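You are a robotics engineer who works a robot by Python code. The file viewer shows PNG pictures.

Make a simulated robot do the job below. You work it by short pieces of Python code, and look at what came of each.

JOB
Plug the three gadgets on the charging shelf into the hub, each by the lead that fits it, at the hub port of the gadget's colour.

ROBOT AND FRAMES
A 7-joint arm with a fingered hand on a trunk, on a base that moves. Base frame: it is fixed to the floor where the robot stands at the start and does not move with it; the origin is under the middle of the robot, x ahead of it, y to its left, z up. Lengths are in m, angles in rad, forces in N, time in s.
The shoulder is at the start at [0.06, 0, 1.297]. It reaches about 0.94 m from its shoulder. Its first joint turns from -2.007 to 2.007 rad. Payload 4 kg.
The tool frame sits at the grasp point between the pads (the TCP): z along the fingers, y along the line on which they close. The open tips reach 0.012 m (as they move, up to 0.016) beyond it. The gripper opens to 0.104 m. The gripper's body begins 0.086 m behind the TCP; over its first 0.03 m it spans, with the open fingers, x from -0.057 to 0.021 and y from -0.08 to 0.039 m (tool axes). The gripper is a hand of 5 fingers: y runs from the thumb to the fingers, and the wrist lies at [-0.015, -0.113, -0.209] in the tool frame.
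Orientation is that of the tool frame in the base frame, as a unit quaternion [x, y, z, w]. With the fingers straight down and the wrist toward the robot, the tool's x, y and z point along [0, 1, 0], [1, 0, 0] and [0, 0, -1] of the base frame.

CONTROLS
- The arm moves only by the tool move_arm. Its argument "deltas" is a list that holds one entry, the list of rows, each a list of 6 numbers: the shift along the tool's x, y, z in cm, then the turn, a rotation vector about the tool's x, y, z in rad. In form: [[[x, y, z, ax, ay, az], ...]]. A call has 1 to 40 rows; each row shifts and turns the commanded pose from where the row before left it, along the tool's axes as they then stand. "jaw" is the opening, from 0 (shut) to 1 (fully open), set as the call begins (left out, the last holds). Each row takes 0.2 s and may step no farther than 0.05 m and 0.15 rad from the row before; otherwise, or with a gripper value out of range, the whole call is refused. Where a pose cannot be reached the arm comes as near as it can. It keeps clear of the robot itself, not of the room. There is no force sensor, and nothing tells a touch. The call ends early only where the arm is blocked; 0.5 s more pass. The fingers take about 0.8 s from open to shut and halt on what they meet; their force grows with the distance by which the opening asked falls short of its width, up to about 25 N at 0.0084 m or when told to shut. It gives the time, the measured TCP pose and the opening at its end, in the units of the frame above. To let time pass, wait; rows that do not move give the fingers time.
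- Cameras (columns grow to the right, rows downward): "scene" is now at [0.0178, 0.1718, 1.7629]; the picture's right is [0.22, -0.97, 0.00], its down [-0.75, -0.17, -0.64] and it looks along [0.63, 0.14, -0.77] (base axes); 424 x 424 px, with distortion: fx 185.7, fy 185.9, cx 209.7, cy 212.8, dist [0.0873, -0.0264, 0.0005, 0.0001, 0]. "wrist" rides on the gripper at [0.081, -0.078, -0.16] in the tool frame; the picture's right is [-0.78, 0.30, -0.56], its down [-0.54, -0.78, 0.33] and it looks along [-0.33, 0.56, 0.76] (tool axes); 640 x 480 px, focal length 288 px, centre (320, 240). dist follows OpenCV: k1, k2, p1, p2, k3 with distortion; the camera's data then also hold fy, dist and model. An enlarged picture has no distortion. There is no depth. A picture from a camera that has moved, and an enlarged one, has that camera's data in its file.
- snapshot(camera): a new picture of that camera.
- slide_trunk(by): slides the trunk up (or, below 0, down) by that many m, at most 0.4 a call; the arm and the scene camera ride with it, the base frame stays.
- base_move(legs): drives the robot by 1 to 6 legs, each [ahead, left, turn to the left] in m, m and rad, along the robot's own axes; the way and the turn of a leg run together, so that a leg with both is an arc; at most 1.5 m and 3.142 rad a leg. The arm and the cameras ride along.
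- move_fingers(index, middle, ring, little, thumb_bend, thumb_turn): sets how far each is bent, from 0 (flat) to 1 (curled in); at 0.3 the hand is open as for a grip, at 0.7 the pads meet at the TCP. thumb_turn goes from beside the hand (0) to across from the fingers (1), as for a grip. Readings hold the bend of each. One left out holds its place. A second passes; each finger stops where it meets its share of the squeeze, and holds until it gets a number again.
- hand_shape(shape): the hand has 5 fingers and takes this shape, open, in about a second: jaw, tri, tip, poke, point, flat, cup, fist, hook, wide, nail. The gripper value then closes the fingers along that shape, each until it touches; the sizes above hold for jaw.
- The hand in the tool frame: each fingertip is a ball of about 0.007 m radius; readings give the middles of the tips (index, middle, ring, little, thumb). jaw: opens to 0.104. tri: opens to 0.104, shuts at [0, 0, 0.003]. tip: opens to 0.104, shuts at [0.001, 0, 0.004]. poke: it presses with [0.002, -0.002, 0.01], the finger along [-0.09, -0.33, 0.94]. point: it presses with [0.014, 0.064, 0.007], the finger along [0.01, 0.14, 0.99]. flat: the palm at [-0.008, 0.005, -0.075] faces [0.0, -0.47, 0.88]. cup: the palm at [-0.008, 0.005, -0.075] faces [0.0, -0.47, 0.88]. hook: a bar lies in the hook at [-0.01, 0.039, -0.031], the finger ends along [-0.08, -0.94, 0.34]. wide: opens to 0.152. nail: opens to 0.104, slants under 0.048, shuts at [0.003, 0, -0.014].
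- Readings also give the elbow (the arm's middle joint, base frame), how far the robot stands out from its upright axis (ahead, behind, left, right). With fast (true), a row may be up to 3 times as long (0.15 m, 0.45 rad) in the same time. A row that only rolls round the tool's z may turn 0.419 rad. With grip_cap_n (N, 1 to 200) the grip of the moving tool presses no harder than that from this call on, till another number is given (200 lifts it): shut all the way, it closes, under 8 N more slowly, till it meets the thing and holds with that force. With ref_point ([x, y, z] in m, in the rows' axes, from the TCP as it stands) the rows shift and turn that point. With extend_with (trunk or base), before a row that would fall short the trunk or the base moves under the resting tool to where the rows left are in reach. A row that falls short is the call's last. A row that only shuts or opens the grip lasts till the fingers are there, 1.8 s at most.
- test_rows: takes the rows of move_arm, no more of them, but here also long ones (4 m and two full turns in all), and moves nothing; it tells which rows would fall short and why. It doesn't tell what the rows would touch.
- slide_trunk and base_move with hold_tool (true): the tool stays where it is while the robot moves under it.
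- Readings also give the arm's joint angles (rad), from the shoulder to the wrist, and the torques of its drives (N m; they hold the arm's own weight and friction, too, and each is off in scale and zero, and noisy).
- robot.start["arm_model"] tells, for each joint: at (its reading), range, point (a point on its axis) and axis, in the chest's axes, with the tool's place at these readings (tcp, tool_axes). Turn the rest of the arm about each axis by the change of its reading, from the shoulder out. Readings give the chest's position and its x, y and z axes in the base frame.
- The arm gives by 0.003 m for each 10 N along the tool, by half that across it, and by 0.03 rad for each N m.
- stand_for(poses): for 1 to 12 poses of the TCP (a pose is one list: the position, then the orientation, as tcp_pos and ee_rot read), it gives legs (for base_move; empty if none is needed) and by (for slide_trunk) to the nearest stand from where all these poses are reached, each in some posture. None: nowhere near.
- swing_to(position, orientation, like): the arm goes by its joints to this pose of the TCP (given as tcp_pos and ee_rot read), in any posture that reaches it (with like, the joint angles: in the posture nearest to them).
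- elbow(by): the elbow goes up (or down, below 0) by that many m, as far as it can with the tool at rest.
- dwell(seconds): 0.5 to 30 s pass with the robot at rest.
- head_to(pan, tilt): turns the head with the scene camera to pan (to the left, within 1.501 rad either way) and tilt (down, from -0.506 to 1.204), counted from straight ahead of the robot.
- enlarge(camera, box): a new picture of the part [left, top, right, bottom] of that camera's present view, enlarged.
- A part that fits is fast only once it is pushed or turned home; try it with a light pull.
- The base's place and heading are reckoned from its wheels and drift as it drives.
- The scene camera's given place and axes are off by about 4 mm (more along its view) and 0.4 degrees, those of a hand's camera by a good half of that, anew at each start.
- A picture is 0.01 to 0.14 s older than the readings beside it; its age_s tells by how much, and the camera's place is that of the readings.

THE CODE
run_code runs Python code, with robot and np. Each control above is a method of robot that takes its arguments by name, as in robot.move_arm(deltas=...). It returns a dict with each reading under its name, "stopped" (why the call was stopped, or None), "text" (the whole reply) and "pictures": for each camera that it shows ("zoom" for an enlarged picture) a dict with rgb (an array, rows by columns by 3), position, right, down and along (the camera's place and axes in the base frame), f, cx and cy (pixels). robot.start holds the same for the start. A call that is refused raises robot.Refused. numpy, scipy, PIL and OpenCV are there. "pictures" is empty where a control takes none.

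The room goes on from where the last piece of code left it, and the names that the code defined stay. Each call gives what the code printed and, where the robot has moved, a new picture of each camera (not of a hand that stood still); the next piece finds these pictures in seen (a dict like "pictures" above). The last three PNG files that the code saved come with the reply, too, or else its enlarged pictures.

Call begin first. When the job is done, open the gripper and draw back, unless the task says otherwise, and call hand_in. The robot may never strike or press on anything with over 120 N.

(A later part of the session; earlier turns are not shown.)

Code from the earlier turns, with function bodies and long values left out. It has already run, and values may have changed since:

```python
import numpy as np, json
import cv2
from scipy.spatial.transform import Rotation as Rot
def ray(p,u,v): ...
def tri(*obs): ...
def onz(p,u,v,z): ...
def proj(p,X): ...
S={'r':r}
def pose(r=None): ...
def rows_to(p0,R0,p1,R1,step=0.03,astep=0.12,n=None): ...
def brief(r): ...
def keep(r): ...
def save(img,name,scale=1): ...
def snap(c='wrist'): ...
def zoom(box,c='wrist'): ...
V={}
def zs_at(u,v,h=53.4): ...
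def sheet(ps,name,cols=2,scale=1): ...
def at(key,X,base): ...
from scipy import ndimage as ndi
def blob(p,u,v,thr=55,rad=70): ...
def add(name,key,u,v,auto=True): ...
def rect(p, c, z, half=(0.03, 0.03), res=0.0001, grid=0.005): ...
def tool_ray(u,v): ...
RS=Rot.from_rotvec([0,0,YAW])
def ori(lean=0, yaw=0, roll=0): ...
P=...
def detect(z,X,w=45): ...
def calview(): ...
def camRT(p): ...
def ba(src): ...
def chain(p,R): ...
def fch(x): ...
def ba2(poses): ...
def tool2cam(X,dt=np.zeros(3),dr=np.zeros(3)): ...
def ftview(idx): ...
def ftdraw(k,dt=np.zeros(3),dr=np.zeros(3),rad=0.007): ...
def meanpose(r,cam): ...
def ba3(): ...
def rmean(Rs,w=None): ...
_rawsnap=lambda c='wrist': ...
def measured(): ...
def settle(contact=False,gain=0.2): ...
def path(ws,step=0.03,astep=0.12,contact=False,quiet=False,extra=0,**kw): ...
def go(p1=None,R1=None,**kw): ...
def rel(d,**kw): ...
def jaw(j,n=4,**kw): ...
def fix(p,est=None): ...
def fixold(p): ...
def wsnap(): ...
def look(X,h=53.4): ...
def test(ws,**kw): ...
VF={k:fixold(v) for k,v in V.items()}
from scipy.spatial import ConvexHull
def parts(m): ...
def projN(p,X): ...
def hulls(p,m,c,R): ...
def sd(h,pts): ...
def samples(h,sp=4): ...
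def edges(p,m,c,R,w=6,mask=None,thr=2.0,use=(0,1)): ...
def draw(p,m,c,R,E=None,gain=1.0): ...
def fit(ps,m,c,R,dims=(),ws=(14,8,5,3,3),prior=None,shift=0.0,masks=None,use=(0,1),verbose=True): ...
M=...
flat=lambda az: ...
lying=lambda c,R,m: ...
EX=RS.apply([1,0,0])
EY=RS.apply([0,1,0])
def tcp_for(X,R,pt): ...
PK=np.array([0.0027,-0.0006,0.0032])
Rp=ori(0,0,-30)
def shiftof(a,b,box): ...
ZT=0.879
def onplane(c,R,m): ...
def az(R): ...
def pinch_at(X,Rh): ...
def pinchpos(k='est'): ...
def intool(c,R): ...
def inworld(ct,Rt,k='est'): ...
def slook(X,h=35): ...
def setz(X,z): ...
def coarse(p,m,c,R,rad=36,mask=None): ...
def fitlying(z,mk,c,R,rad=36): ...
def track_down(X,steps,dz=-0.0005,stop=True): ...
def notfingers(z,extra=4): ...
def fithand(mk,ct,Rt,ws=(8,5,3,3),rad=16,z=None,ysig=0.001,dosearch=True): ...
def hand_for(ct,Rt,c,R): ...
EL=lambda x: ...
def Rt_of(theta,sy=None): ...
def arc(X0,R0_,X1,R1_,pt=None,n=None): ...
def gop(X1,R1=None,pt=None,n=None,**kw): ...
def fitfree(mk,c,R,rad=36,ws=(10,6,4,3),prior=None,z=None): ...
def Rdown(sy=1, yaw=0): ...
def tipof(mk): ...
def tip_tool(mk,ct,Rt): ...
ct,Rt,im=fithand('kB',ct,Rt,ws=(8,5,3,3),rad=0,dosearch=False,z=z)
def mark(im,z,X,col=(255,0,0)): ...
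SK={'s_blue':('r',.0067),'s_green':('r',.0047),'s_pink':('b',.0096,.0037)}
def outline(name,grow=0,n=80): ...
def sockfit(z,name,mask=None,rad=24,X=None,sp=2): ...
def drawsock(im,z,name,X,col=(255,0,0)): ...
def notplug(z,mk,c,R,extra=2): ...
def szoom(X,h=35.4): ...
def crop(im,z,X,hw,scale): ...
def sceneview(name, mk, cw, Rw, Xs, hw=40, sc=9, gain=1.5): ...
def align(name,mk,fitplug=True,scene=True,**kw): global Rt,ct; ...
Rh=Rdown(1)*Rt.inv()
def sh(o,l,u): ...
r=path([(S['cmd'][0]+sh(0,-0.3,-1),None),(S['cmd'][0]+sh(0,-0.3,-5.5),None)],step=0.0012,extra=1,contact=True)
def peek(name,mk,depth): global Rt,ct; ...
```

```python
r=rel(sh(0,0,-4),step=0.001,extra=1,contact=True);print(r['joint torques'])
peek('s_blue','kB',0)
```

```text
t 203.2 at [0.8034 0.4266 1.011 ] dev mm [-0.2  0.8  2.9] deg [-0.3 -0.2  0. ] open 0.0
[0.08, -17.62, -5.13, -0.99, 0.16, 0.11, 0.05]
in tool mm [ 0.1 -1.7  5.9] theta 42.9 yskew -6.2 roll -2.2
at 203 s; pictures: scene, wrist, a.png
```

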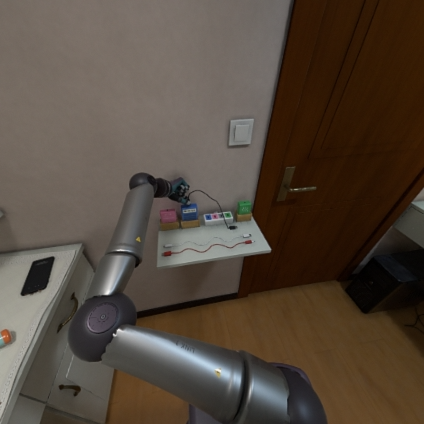

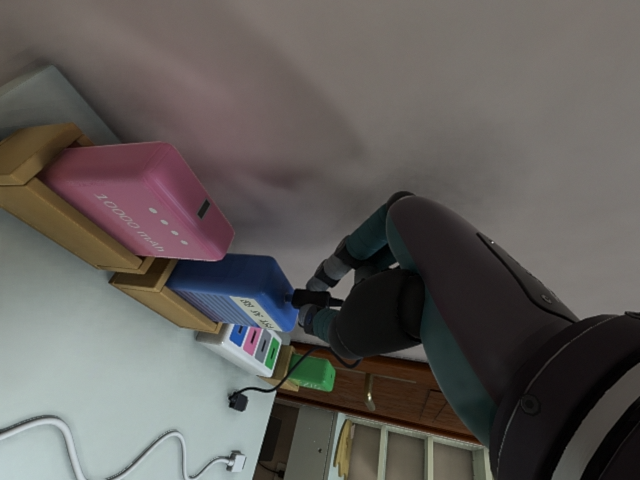

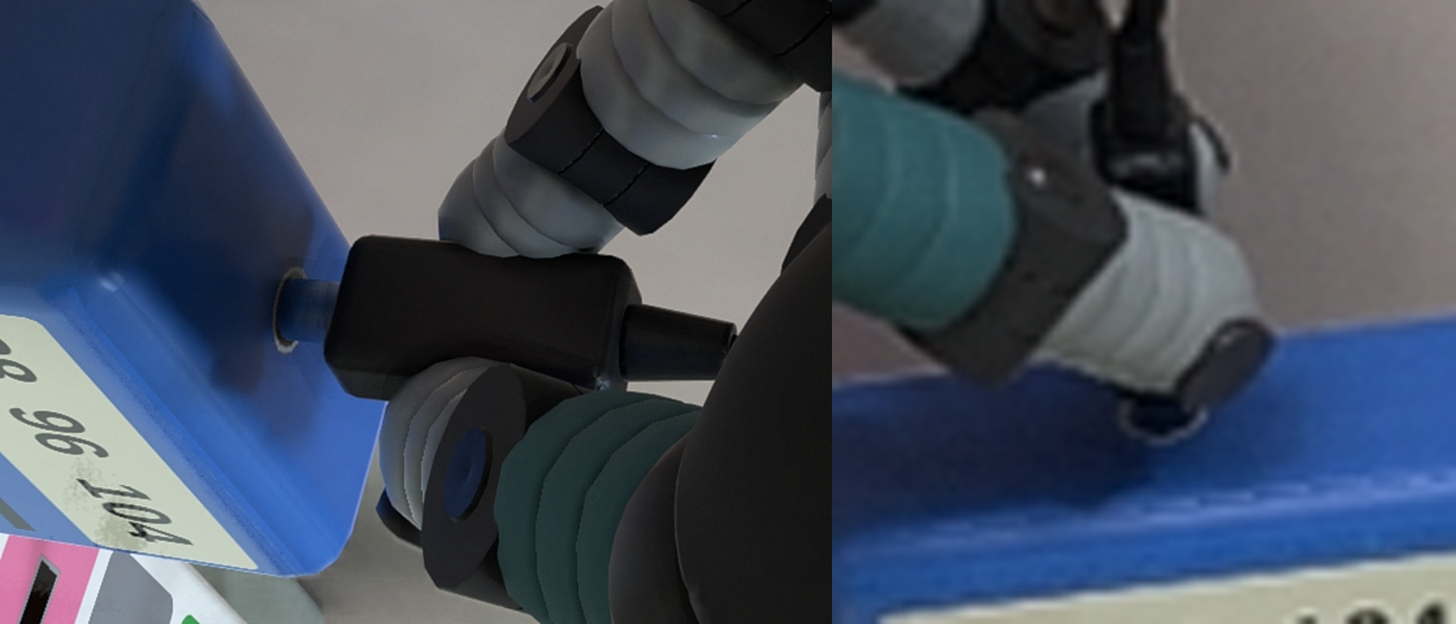

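```python
def status(name,mk):
    global ct,Rt
    z=look(P[name]+[0,0,0.012])
    ct,Rt,im=fithand(mk,ct,Rt,ws=(8,5,3,3),z=z,dosearch=False)
    cw,Rw=inworld(ct,Rt);a=Rw.apply([1,0,0]);face=cw+a*M[mk]['L']/2
    print('face-socket mm',(RS.inv().apply(face-P[name])*1000).round(1),'tilt(tip out,left) deg',np.degrees(RS.inv().apply(a)[:2]).round(1),'tau',S['r']['joint torques'])
    zs=szoom(P[name]);zs['position']=zs['position']+S.get('sshift',0)
    save(np.hstack([np.clip(z['rgb']*1.5,0,255).astype(np.uint8),crop(np.clip(zs['rgb']*1.4,0,255).astype(np.uint8),zs,P[name]+[0,0,0.01],40,6)]),'a.png',1.3)
status('s_blue','kB')
jaw(0.0,3,grip_cap_n=25)
r=rel(sh(0,-0.7,-3),step=0.001,extra=1,contact=True)
status('s_blue','kB')
```

```text
in tool mm [ 0.1 -1.7  5.9] theta 42.7 yskew -6.1 roll -2.0
face-socket mm [-0.3 -1.3  5. ] tilt(tip out,left) deg [-1.4  1.2] tau [0.08, -17.62, -5.13, -0.99, 0.16, 0.11, 0.05]
t 205.0 at [0.8037 0.426  1.0103] dev mm [-0.   1.   5.2] deg [-0.3 -0.3 -0. ] open 0.0
in tool mm [-0.  -1.5  5.4] theta 44.4 yskew -6.9 roll -2.9
face-socket mm [-0.1 -1.2  4.7] tilt(tip out,left) deg [-2.1  2.9] tau [0.54, -16.51, -4.07, -1.06, 0.42, 0.41, 0.18]
at 205 s; pictures: scene, wrist, a.png
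```

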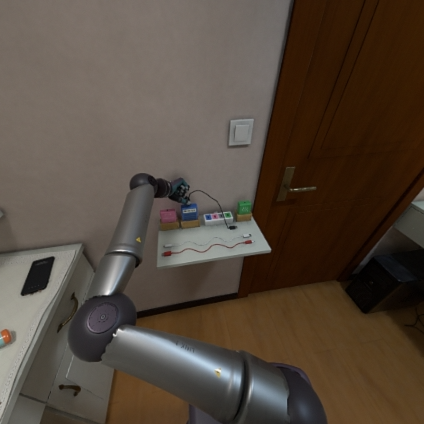

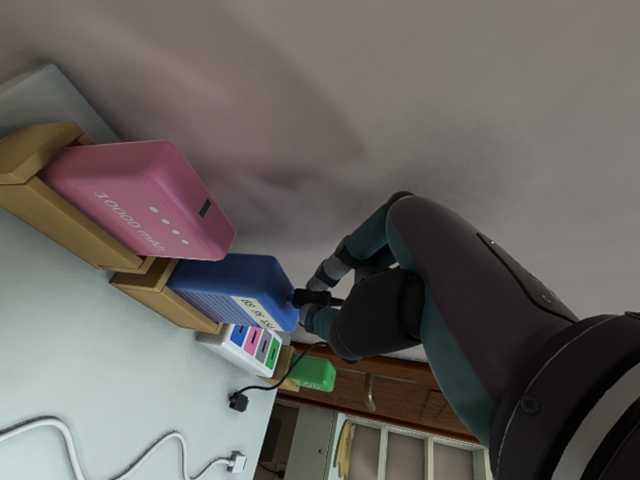

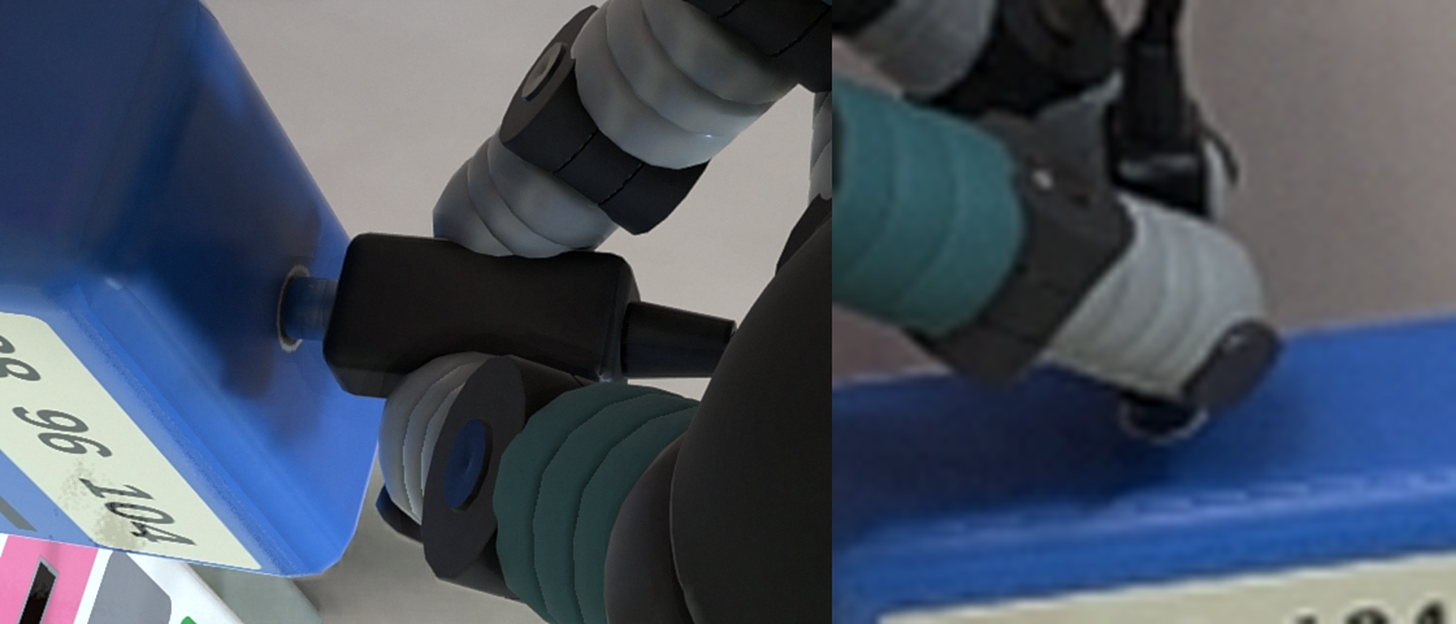

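```python
AM=robot.start['arm_model']
def jac(r):
    q=np.array(r['joint angles'])-np.array(AM['at']);Rk=Rot.identity();tk=np.zeros(3);ax=[];pt=[]
    for a,p,dq in zip(np.array(AM['axis']),np.array(AM['point']),q):
        A=Rk.apply(a);Pp=Rk.apply(p)+tk;ax.append(A);pt.append(Pp);Rj=Rot.from_rotvec(A*dq)
        Rk=Rj*Rk;tk=Rj.apply(tk-Pp)+Pp
    tcp=Rk.apply(AM['tcp'])+tk
    return np.array([np.cross(a,tcp-p) for a,p in zip(ax,pt)]),tcp+np.array(r['chest position'])
def force(r,tau0):
    J,_=jac(r);w=1/np.array([.35,.4,.4,.3,.07,.07,.06])
    return RS.inv().apply(-np.linalg.lstsq(J*w[:,None],(np.array(r['joint torques'])-tau0)*w,rcond=None)[0])
tau0=np.array([0.42,-19.68,-8.68,-2.34,-0.64,-0.94,0.0])
print(jac(S['r'])[1],S['r']['tcp_pos'],'force on hand',force(S['r'],tau0))
r=path([(S['cmd'][0]+sh(-0.4,0.8,2),None),(S['cmd'][0]+sh(-0.8,1.6,0),None)],step=0.001,extra=1,contact=True)
status('s_blue','kB');print(force(S['r'],tau0))
```

```text
[0.802  0.4262 1.0119] [0.8038, 0.4259, 1.0105] force on hand [ 0.6251 -0.2988  9.4024]
t 206.7 at [0.8023 0.4264 1.0099] dev mm [-0.5 -0.2  4.8] deg [-0.4 -0.4 -0.1] open 0.0
in tool mm [-0.  -1.3  5.6] theta 41.3 yskew -5.8 roll -1.8
face-socket mm [-1.  -1.7  4.1] tilt(tip out,left) deg [-0.9 -0.3] tau [-0.56, -16.29, -3.63, -0.55, 0.53, 0.69, 0.18]
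[ 2.1032 -1.0633  9.8323]
at 207 s; pictures: scene, wrist, a.png
```

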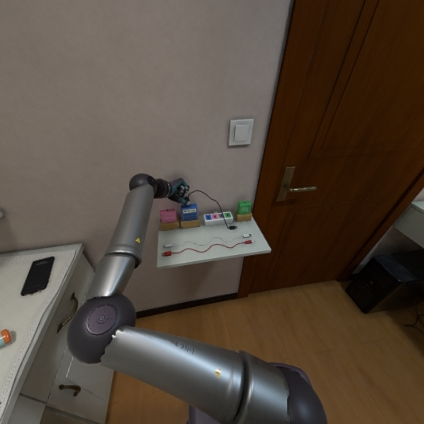

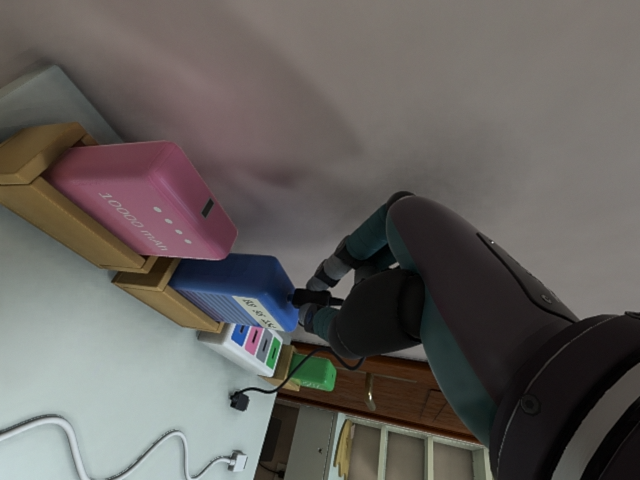

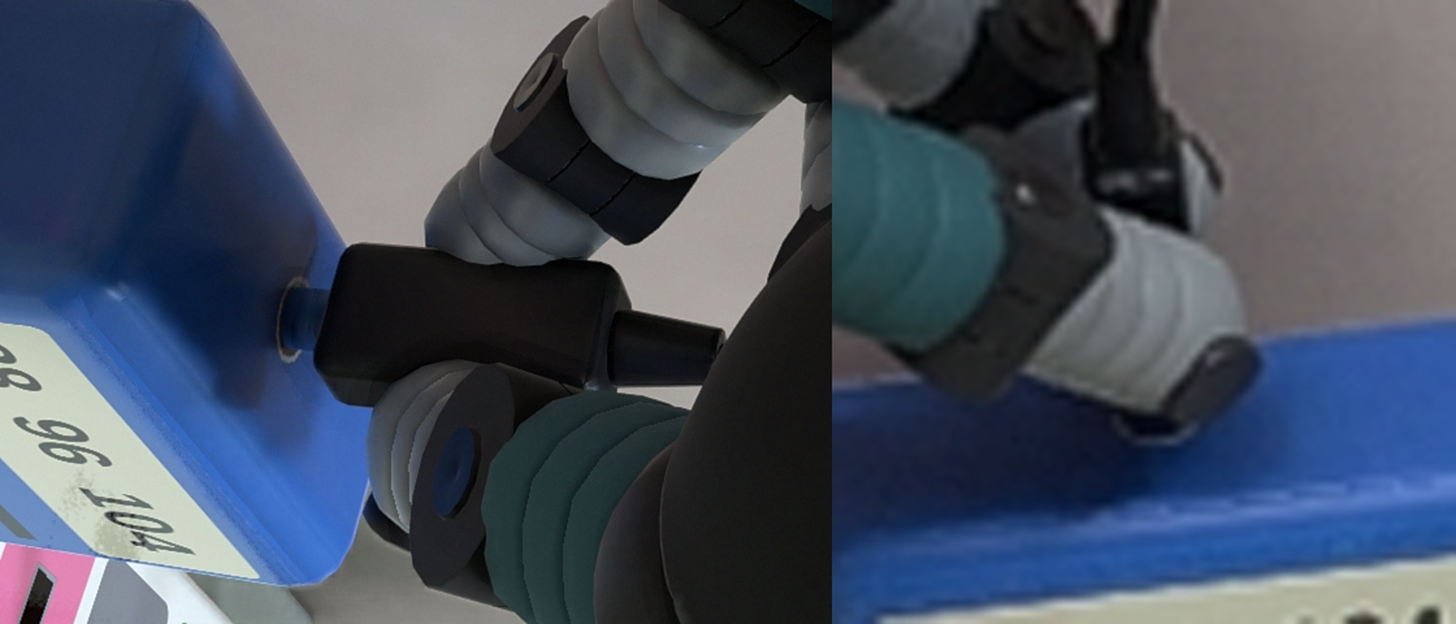

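```python
for k in range(2):
    r=rel(sh(0.25,0,-2),step=0.001,extra=1,contact=True,quiet=True)
    status('s_blue','kB');print(force(S['r'],tau0))
```

```text
t 207.5 at [0.8023 0.4265 1.0072] dev mm [-0.7 -0.1  4. ] deg [-0.3 -0.2 -0. ] open 0.0
in tool mm [ 0.6 -1.4  5.7] theta 40.3 yskew -4.7 roll -0.5
face-socket mm [-0.9 -1.3  0.9] tilt(tip out,left) deg [ 0.  -1.2] tau [-0.98, -16.49, -4.3, -1.11, 0.52, 0.2, 0.2]
[ 0.7541 -1.6194  8.4052]
t 208.4 at [0.8034 0.4272 1.006 ] dev mm [0.1 0.5 4.8] deg [-0.3 -0.2 -0.1] open 0.0
in tool mm [ 0.3 -1.3  6. ] theta 41.8 yskew -5.0 roll 0.4
face-socket mm [ 0.3 -0.8 -0.3] tilt(tip out,left) deg [-0.3  0.3] tau [-0.59, -16.01, -3.8, -1.57, 0.66, 0.44, 0.22]
[ 1.044  -1.7806  9.5312]
at 208 s; pictures: scene, wrist, a.png
```

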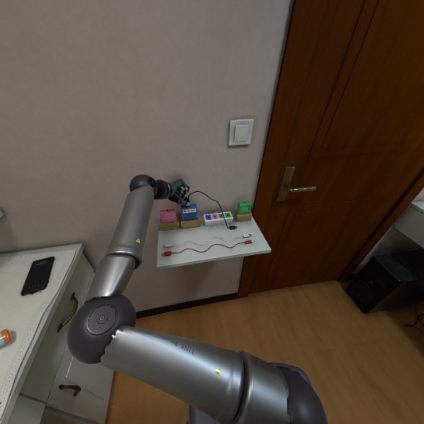

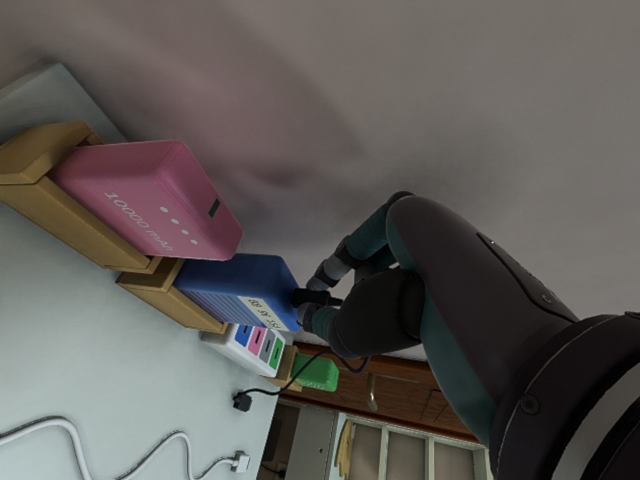

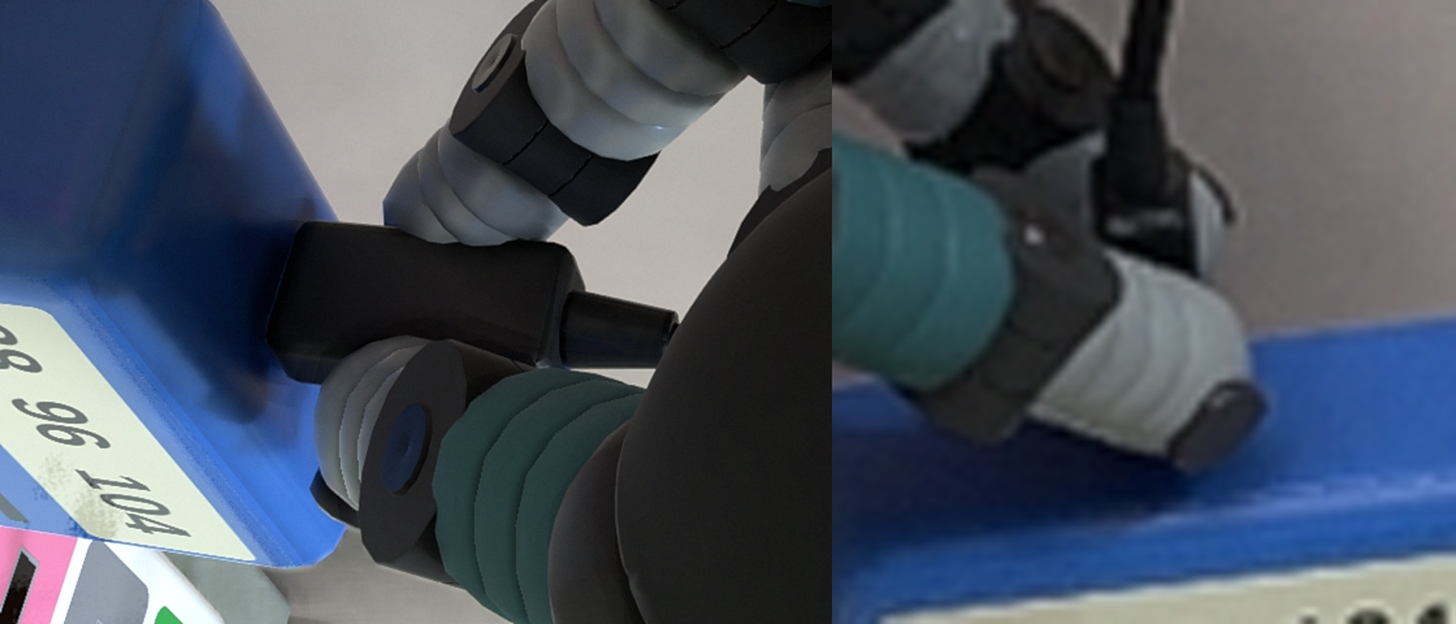

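```python
r=rel(sh(0,0,-2),step=0.001,extra=2,contact=True,quiet=True)
status('s_blue','kB');print(force(S['r'],tau0))
r=rel(sh(0,-0.5,7),step=0.002,extra=1,contact=True)
status('s_blue','kB');print(force(S['r'],tau0))
jaw(0.24,6);settle(True)
z=look(P['s_blue']+[0,0,0.012]);save(np.clip(z['rgb']*1.5,0,255).astype(np.uint8),'b.png')
```

```text
t 209.5 at [0.8027 0.4265 1.0056] dev mm [-0.6 -0.1  6.4] deg [-0.4 -0.3 -0. ] open 0.0
in tool mm [ 0.  -1.3  5.7] theta 41.9 yskew -5.1 roll -0.3
face-socket mm [-0.4 -1.4 -0.3] tilt(tip out,left) deg [-0.3  0.3] tau [-0.77, -15.11, -2.79, -0.99, 1.06, 0.77, 0.24]
[ 0.9415 -2.0308 12.2897]
t 210.6 at [0.8029 0.426  1.0062] dev mm [-0.5 -0.1  0. ] deg [-0.  -0.2  0.1] open 0.0
in tool mm [ 1.2 -1.7  6. ] theta 41.7 yskew -4.7 roll -0.6
face-socket mm [-0.5 -1.2 -0.7] tilt(tip out,left) deg [0.1 0.5] tau [0.14, -19.55, -7.8, -1.9, -0.3, -0.53, 0.06]
[ 0.8389 -0.605   1.981 ]
at 213 s; pictures: scene, wrist, a.png, b.png
```

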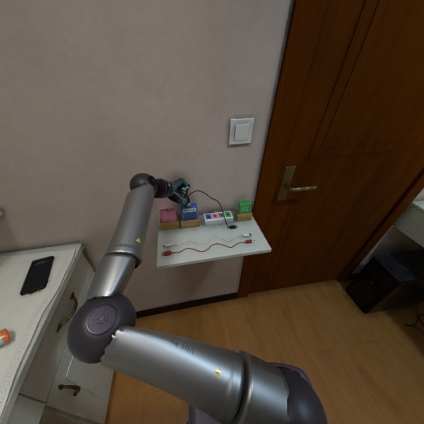

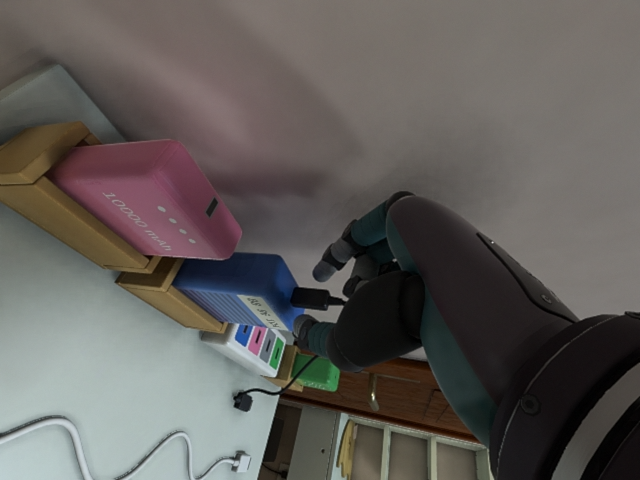

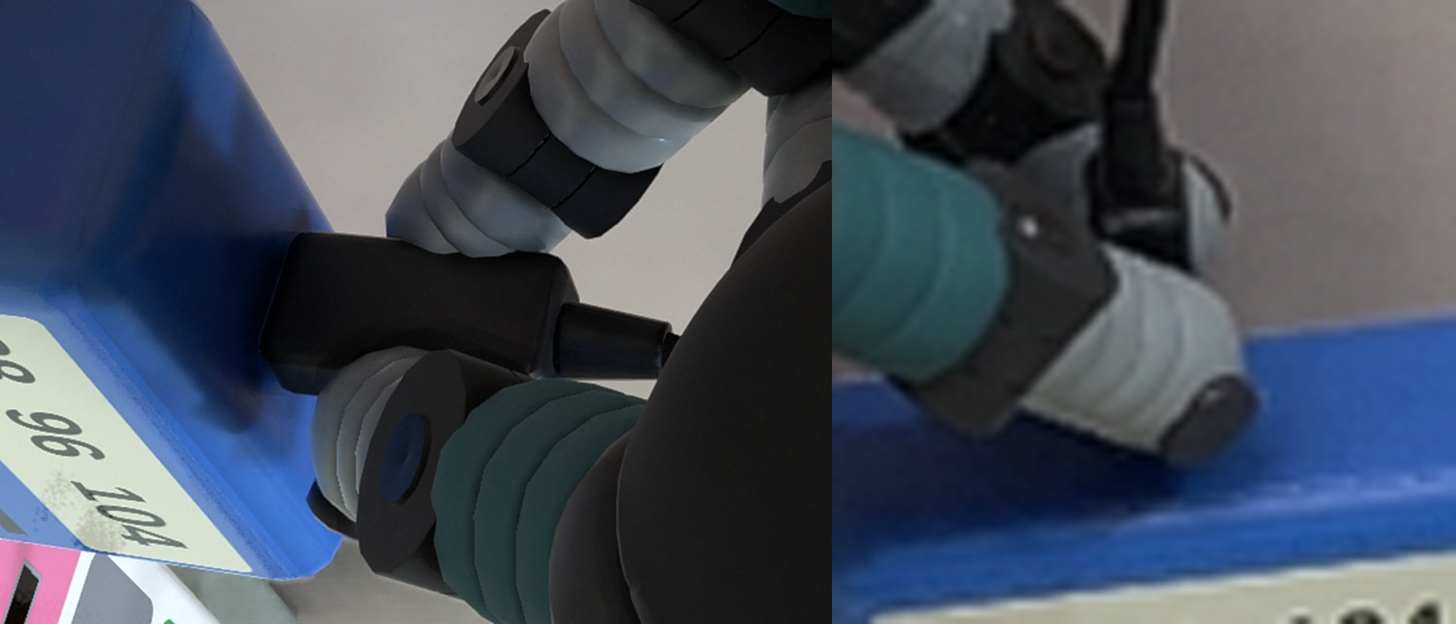

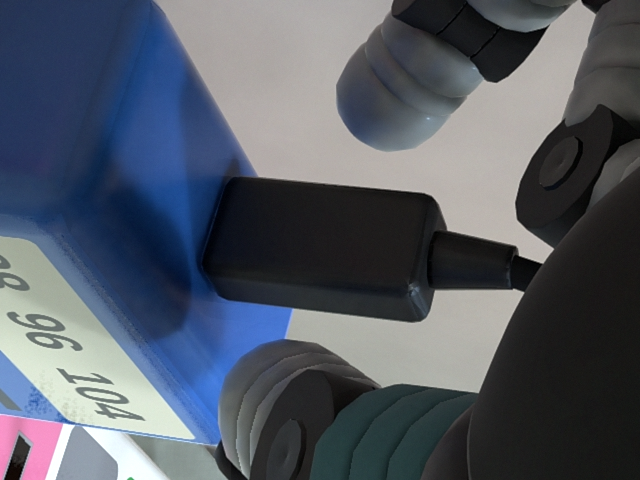

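```python
jaw(0.0,6,grip_cap_n=4)
za=look(P['s_blue']+[0,0,0.012]);ta=np.array(S['r']['joint torques'])
r=rel(sh(0,0,2.5),step=0.001,extra=1,contact=True);print(force(r,tau0))
zb=look(P['s_blue']+[0,0,0.012])
r=rel(sh(0,0,-3),step=0.001,extra=1,contact=True)
jaw(0.24,6);zc=look(P['s_blue']+[0,0,0.012])
sheet([np.clip(z['rgb']*1.5,0,255).astype(np.uint8) for z in(za,zb,zc)],'a.png')
```

```text
t 215.8 at [0.8028 0.4263 1.0087] dev mm [-0.6  0.2  0. ] deg [-0.  -0.2 -0.1] open 0.0048
[ 1.1164 -0.6074 -3.0663]
t 216.9 at [0.8025 0.4263 1.0064] dev mm [-0.8  0.2  0.8] deg [ 0.  -0.3 -0.1] open 0.0048
at 219 s; pictures: scene, wrist, a.png
```

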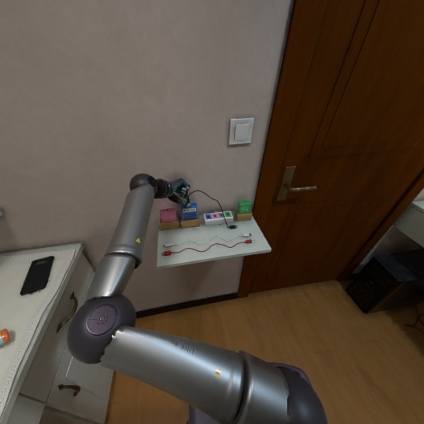

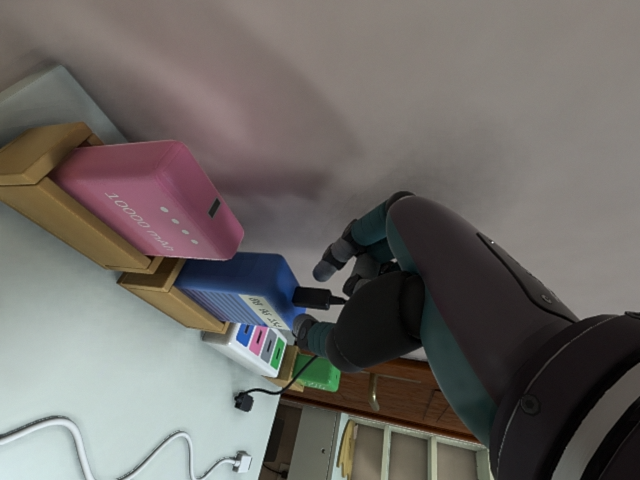

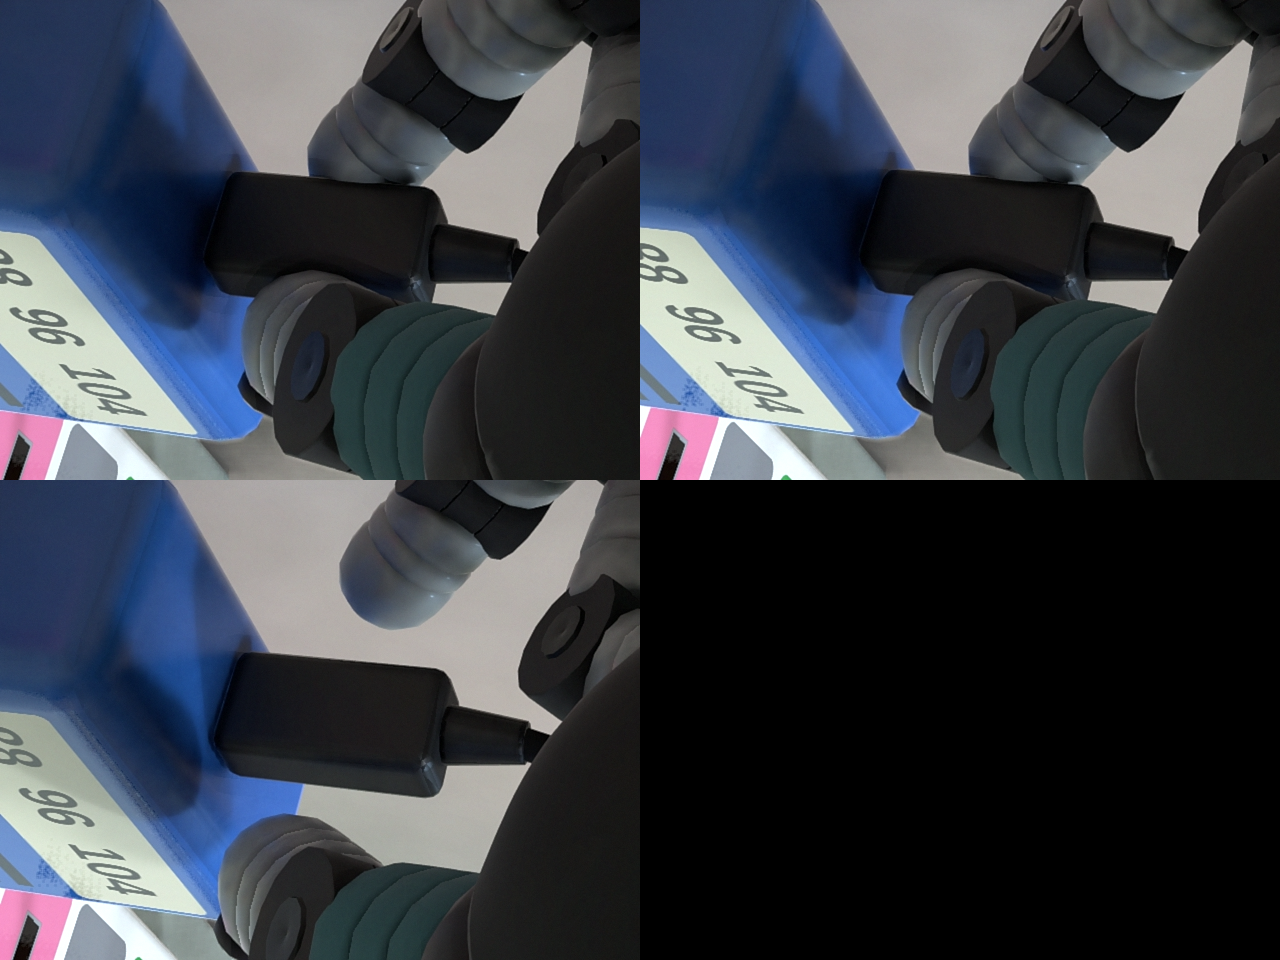

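```python
cR=S['cmd'][1]
rel(cR.apply([0,0,-0.035]),step=0.008,quiet=True)
rel([-0.08,0,0.02],quiet=True)
gop([0.68,0.40,1.06],ori(0),quiet=True)
gop([0.68,0.17,1.0],ori(0))
save(slook([0.76,0.32,0.94],50)['rgb'],'b.png',2)
```

```text
t 228.2 at [0.6786 0.1683 1.0029] dev mm [-1.4 -0.7 -0.4] deg [ 0.3  0.1 -0. ] open 0.0275
at 228 s; pictures: scene, wrist, b.png
```

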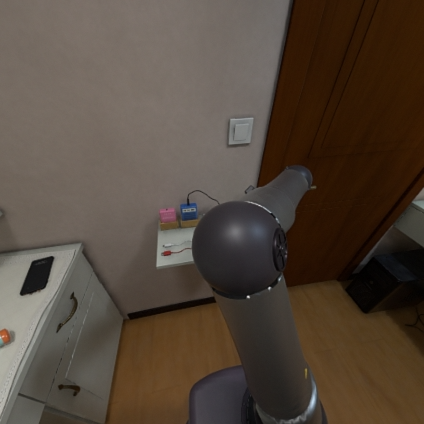

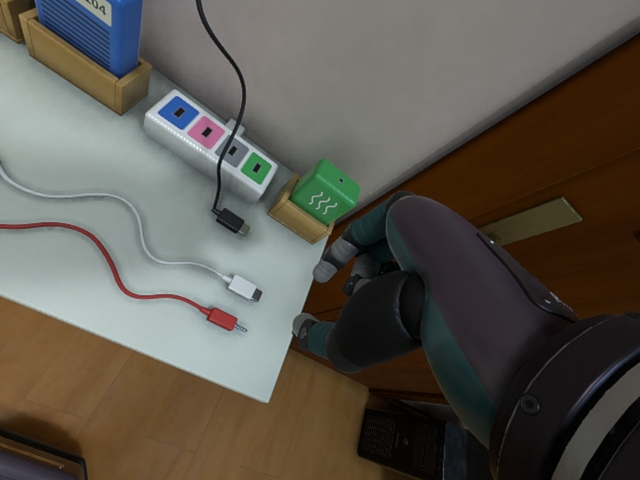

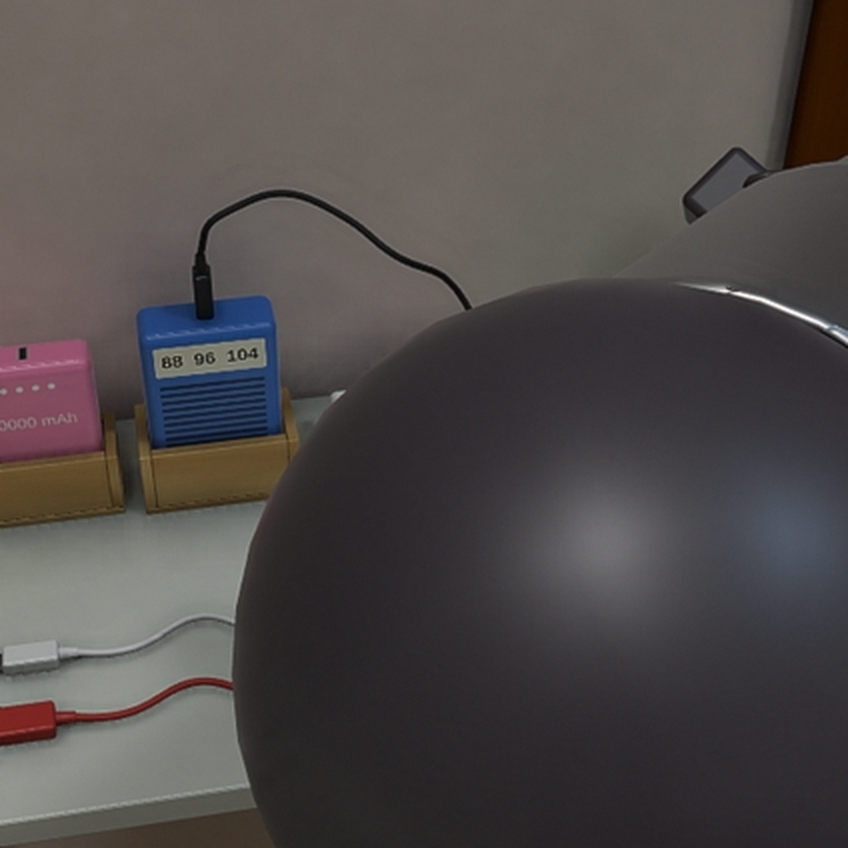

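```python
V['F']=wsnap();V['F1']=fix(zs_at(232,222))
gop([0.67,0.20,0.95],ori(0,-10,-35))
V['G']=wsnap()
X=onz(V['F'],230,220,0.892);print(X)
V['G1']=look(X)
sheet([V['F1'],V['G1']],'a.png')
```

```text
t 231.0 at [0.6671 0.1988 0.9528] dev mm [-0.9 -0.5  0.1] deg [-0.2  0.  -0. ] open 0.0275
[0.7517 0.2405 0.892 ]
at 231 s; pictures: scene, wrist, a.png
```

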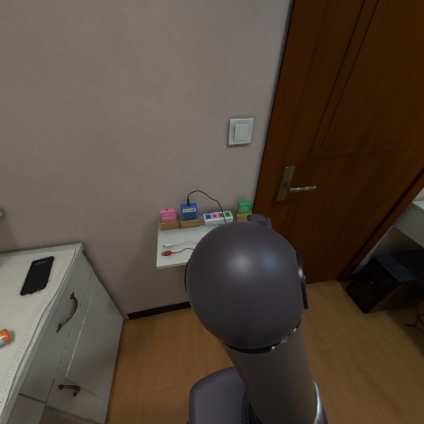

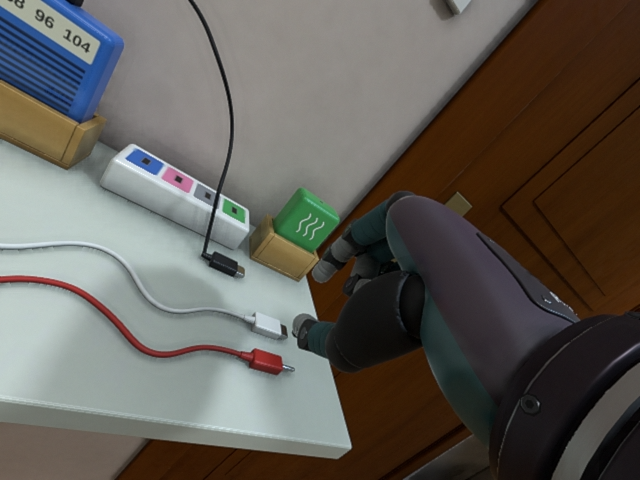

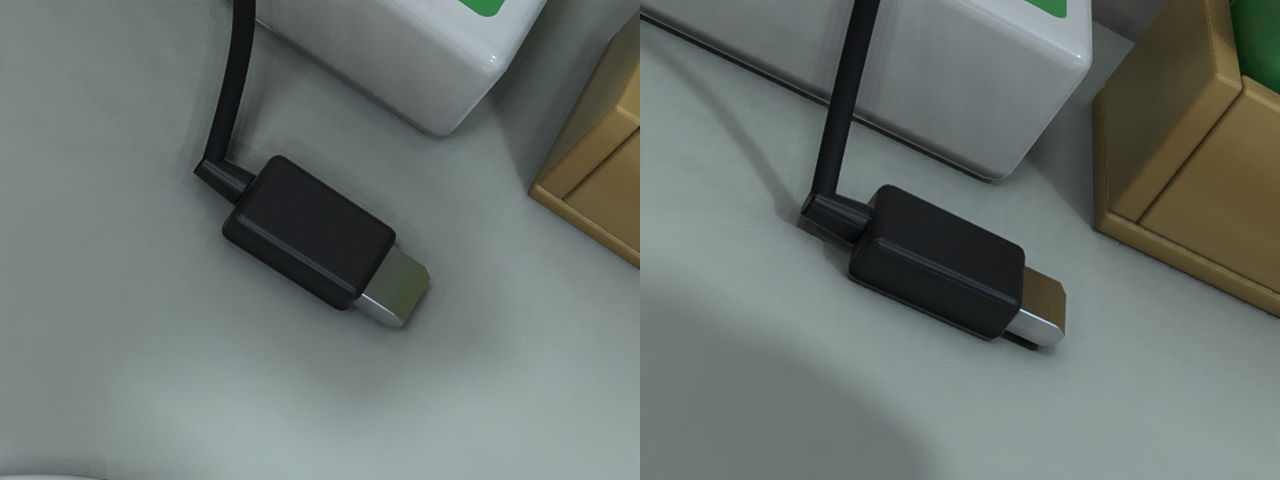

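```python
c=tri((V['F1'],308,233),(V['G1'],296,262))[0];print(c)
m,c,R,ims=fit([V['F1'],V['G1']],M['A'],c,flat(-92),shift=0.0007,ws=(20,14,8,5,3,3));print(az(R))
sheet(ims,'a.png')
print('hub front corner',tri((V['F1'],445,136),(V['G1'],356,182)),'green holder corner',tri((V['F1'],530,192),(V['G1'],453,230)))
print('shelf FR',tri((V['F'],269,401),(V['G'],351,447)),onz(V['F'],269,401,ZT),onz(V['C'] and VF['C'],168,423,ZT))
```

```text
[0.7557 0.2401 0.8838]
fit c [0.7571 0.2395 0.8822] axis [ 0.0453 -0.999  -0.0042] wdir [0.9975 0.045  0.0543] {} rms 0.26 n 283
-87.40305085615438
hub front corner (array([0.7935, 0.2303, 0.879 ]), [0.0005, 0.0005]) green holder corner (array([0.7949, 0.2105, 0.8787]), [0.0002, 0.0002])
shelf FR (array([0.6236, 0.1127, 0.877 ]), [0.0001, 0.0001]) [0.6235 0.1137 0.879 ] [0.622  0.1149 0.879 ]
at 231 s; pictures: a.png
```

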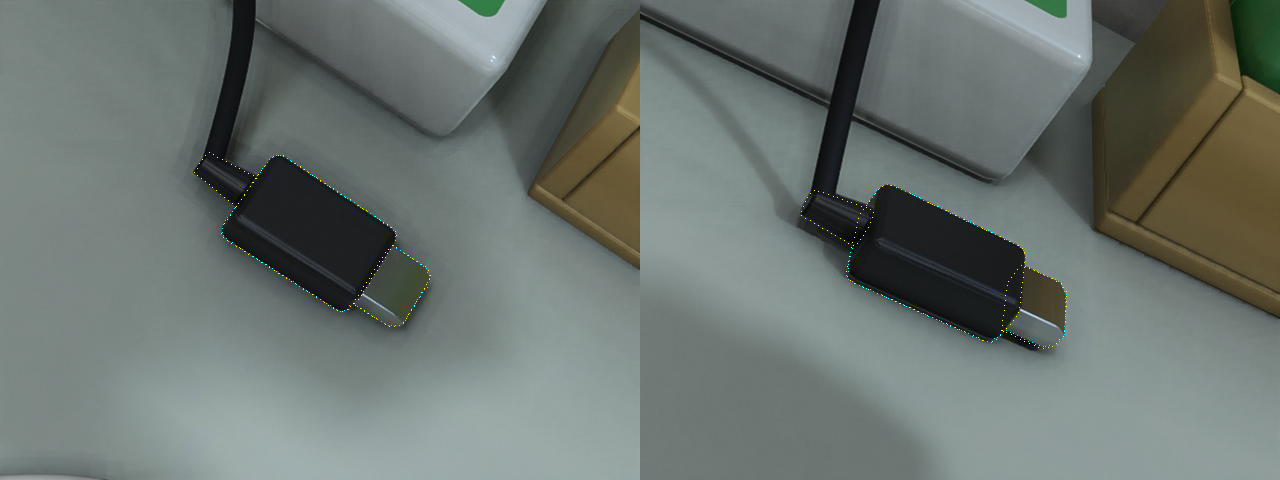

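```python
def trace(p,mask,z=0.881):
    ys,xs=np.nonzero(mask);X=np.array([onz(p,u,v,z) for u,v in zip(xs,ys)]);X=X[(X[:,1]>0.215)&(X[:,1]<0.495)&(X[:,0]>0.61)&(X[:,0]<0.73)]
    b=np.arange(0.215,0.495,0.005);pts=np.array([np.median(X[(X[:,1]>a)&(X[:,1]<a+0.005)],0) for a in b if ((X[:,1]>a)&(X[:,1]<a+0.005)).any()])
    return pts,np.linalg.norm(np.diff(pts,axis=0),axis=1).sum()
p=VF['A'];im=p['rgb'].astype(int);pts,L=trace(p,(im[...,0]>im[...,1]+60)&(im[...,0]>im[...,2]+60));print(L,pts[::4,:2].T)
keep(robot.hand_shape(shape='poke'))
a=R.apply([1,0,0]);w=R.apply([0,1,0]);w=setz(w,0)
X0=c+a*0.001+w*0.019
gop(setz(X0-w*0.03,0.94),Rp,pt=PK,quiet=True)
gop(setz(X0,0.925),Rp,pt=PK,quiet=True)
gop(setz(X0,0.90),Rp,pt=PK,n=4)
z=look(c);save(z['rgb'],'a.png')
```

```text
0.18838347644978257 [[0.671  0.6473 0.6392 0.6447 0.6565 0.662  0.6518 0.6456]
 [0.3229 0.3632 0.3825 0.4023 0.4225 0.4422 0.4627 0.4825]]
t 237.3 at [0.7747 0.2361 0.9034] dev mm [-0.5 -0.5  0.3] deg [ 0.   0.1 -0.3] open 0.0
at 237 s; pictures: scene, wrist, a.png
```

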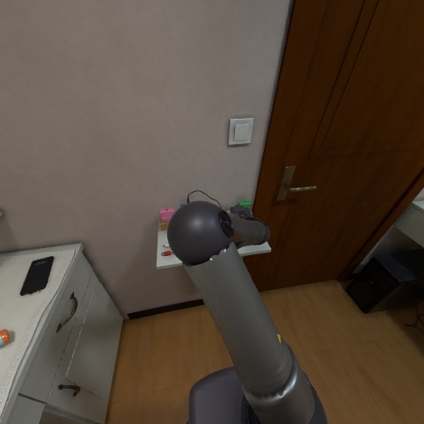

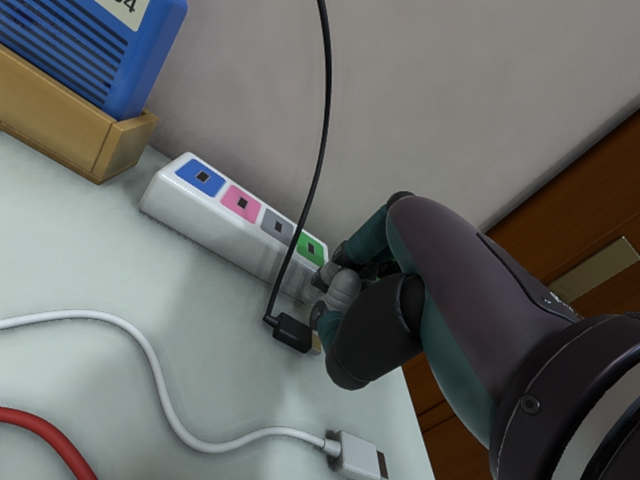

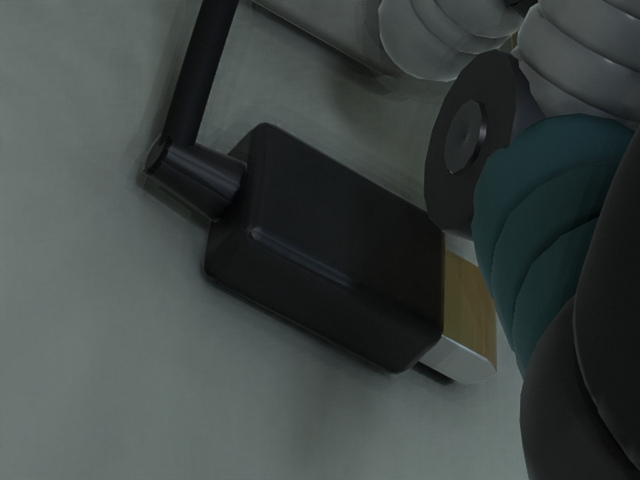

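```python
X0=c-a*0.002+w*0.019
gop(setz(X0,0.8868),pt=PK,n=4,quiet=True)
rel(-w*0.012,step=0.003,quiet=True)
z1=look(c-w*0.008)
rel(-w*0.011,step=0.003,quiet=True)
rel(w*0.003+[0,0,0.02],step=0.008)
z=look(c-w*0.019)
c,R,im=fitlying(z,'A',c-w*0.019,flat(az(R)),rad=50);print(az(R))
sheet([z1,im],'a.png')
```

```text
t 242.7 at [0.7549 0.2394 0.909 ] dev mm [-0.3  0.3 -0.8] deg [-0.   0.1  0.2] open 0.0
fit c [0.7395 0.2336 0.8834] axis [ 0.0457 -0.999  -0.0022] wdir [ 0.999   0.0457 -0.0001] {} rms 0.39 n 70
-87.37838597217304
at 243 s; pictures: scene, wrist, a.png
```

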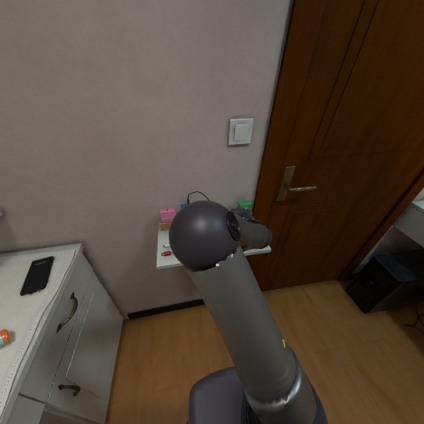

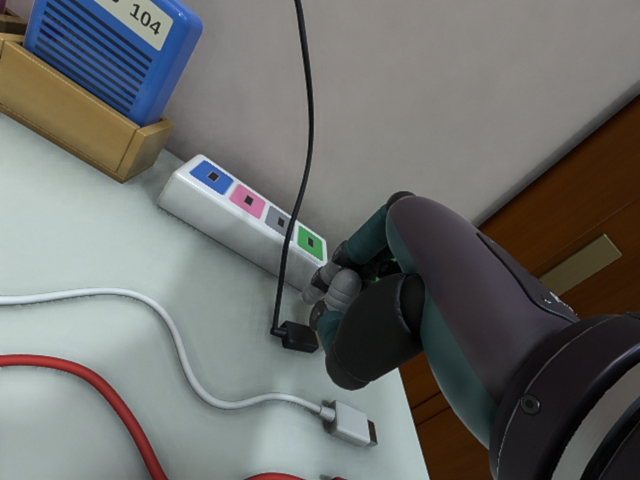

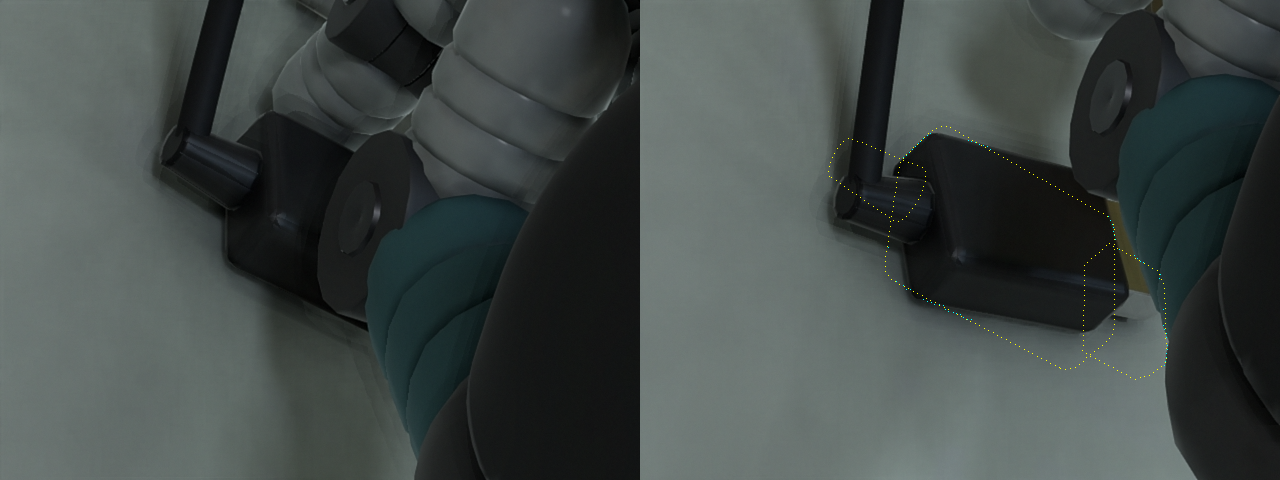

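```python
def cscore(p,m,c,R,rad,mask=None,G=None):
    hs=hulls(p,m,c,R)
    if G is None:
        im=cv2.GaussianBlur(np.sqrt(p['rgb'].astype(np.float32))*16,(0,0),2.0);G=(cv2.Sobel(im,cv2.CV_32F,1,0)/8,cv2.Sobel(im,cv2.CV_32F,0,1)/8)
    gx,gy=G;Pn=[];Nn=[]
    for i in range(3):
        pts,n=samples(hs[i],5);ok=np.ones(len(pts),bool)
        for j in range(3):
            if j!=i: ok&=sd(hs[j],pts)>1
        Pn.append(pts[ok]);Nn.append(n[ok])
    Pn=np.vstack(Pn);Nn=np.vstack(Nn);D=np.array([[a,b] for a in range(-rad,rad+1,3) for b in range(-rad,rad+1,3)])
    u=np.clip(Pn[None,:,0]+D[:,:1],0,639).astype(int);v=np.clip(Pn[None,:,1]+D[:,1:],0,479).astype(int)
    g=np.linalg.norm(gx[v,u]*Nn[None,:,:1]+gy[v,u]*Nn[None,:,1:],axis=2);sc=np.minimum(g,6).mean(1);k=sc.argmax()
    d=(c-p['position'])@p['along'];return sc[k],c+(D[k,0]*p['right']+D[k,1]*p['down'])*d/p['f'],G
def findlying(z,mk,c,az0,span=36,rad=60,zc=None):
    zc=ZT+0.0045 if zc is None else zc;G=None;best=None
    for a_ in np.arange(az0-span,az0+span+1,4):
        sc,c1,G=cscore(z,M[mk],setz(c,zc),flat(a_),rad,G=G)
        if best is None or sc>best[0]: best=(sc,c1,a_)
    _,c1,a_=best;o=z['position'];c1=o+(c1-o)*(zc-o[2])/(c1-o)[2]
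    pr=lambda c,R,m:np.r_[R.apply([0,0,1])[:2]/0.01,(c[2]-zc)/0.0007]
    m,c,R,ims=fit([z],M[mk],c1,flat(a_),prior=pr,ws=(10,6,4,3));print('az %.1f'%az(R));return c,R,ims[0]
c,R,im1=findlying(z,'A',c,-65)
a=R.apply([1,0,0]);w=setz(R.apply([0,1,0]),0)
X0=c+a*0.008+w*0.0185
gop(setz(X0,0.90),pt=PK,quiet=True)
gop(setz(X0,0.8868),pt=PK,n=4,quiet=True)
rel(-EX*0.0115,step=0.003,quiet=True)
rel(EX*0.003+[0,0,0.02],step=0.008,quiet=True)
rel([0,-0.012,0.01])
z=look(c-EX*0.004)
c,R,im=findlying(z,'A',c-EX*0.004,-85)
sheet([im1,im],'a.png')
```

```text
fit c [0.7424 0.2326 0.8829] axis [ 0.3403 -0.9403  0.0003] wdir [ 0.9403  0.3403 -0.0092] {} rms 0.29 n 148
az -70.1
t 247.7 at [0.7529 0.215  0.9199] dev mm [-0.4 -1.   0.2] deg [-0. -0.  0.] open 0.0
fit c [0.7374 0.2309 0.8826] axis [ 0.3418 -0.9397 -0.0061] wdir [ 0.9398  0.3419 -0.0009] {} rms 0.23 n 193
az -70.0
at 248 s; pictures: scene, wrist, a.png
```

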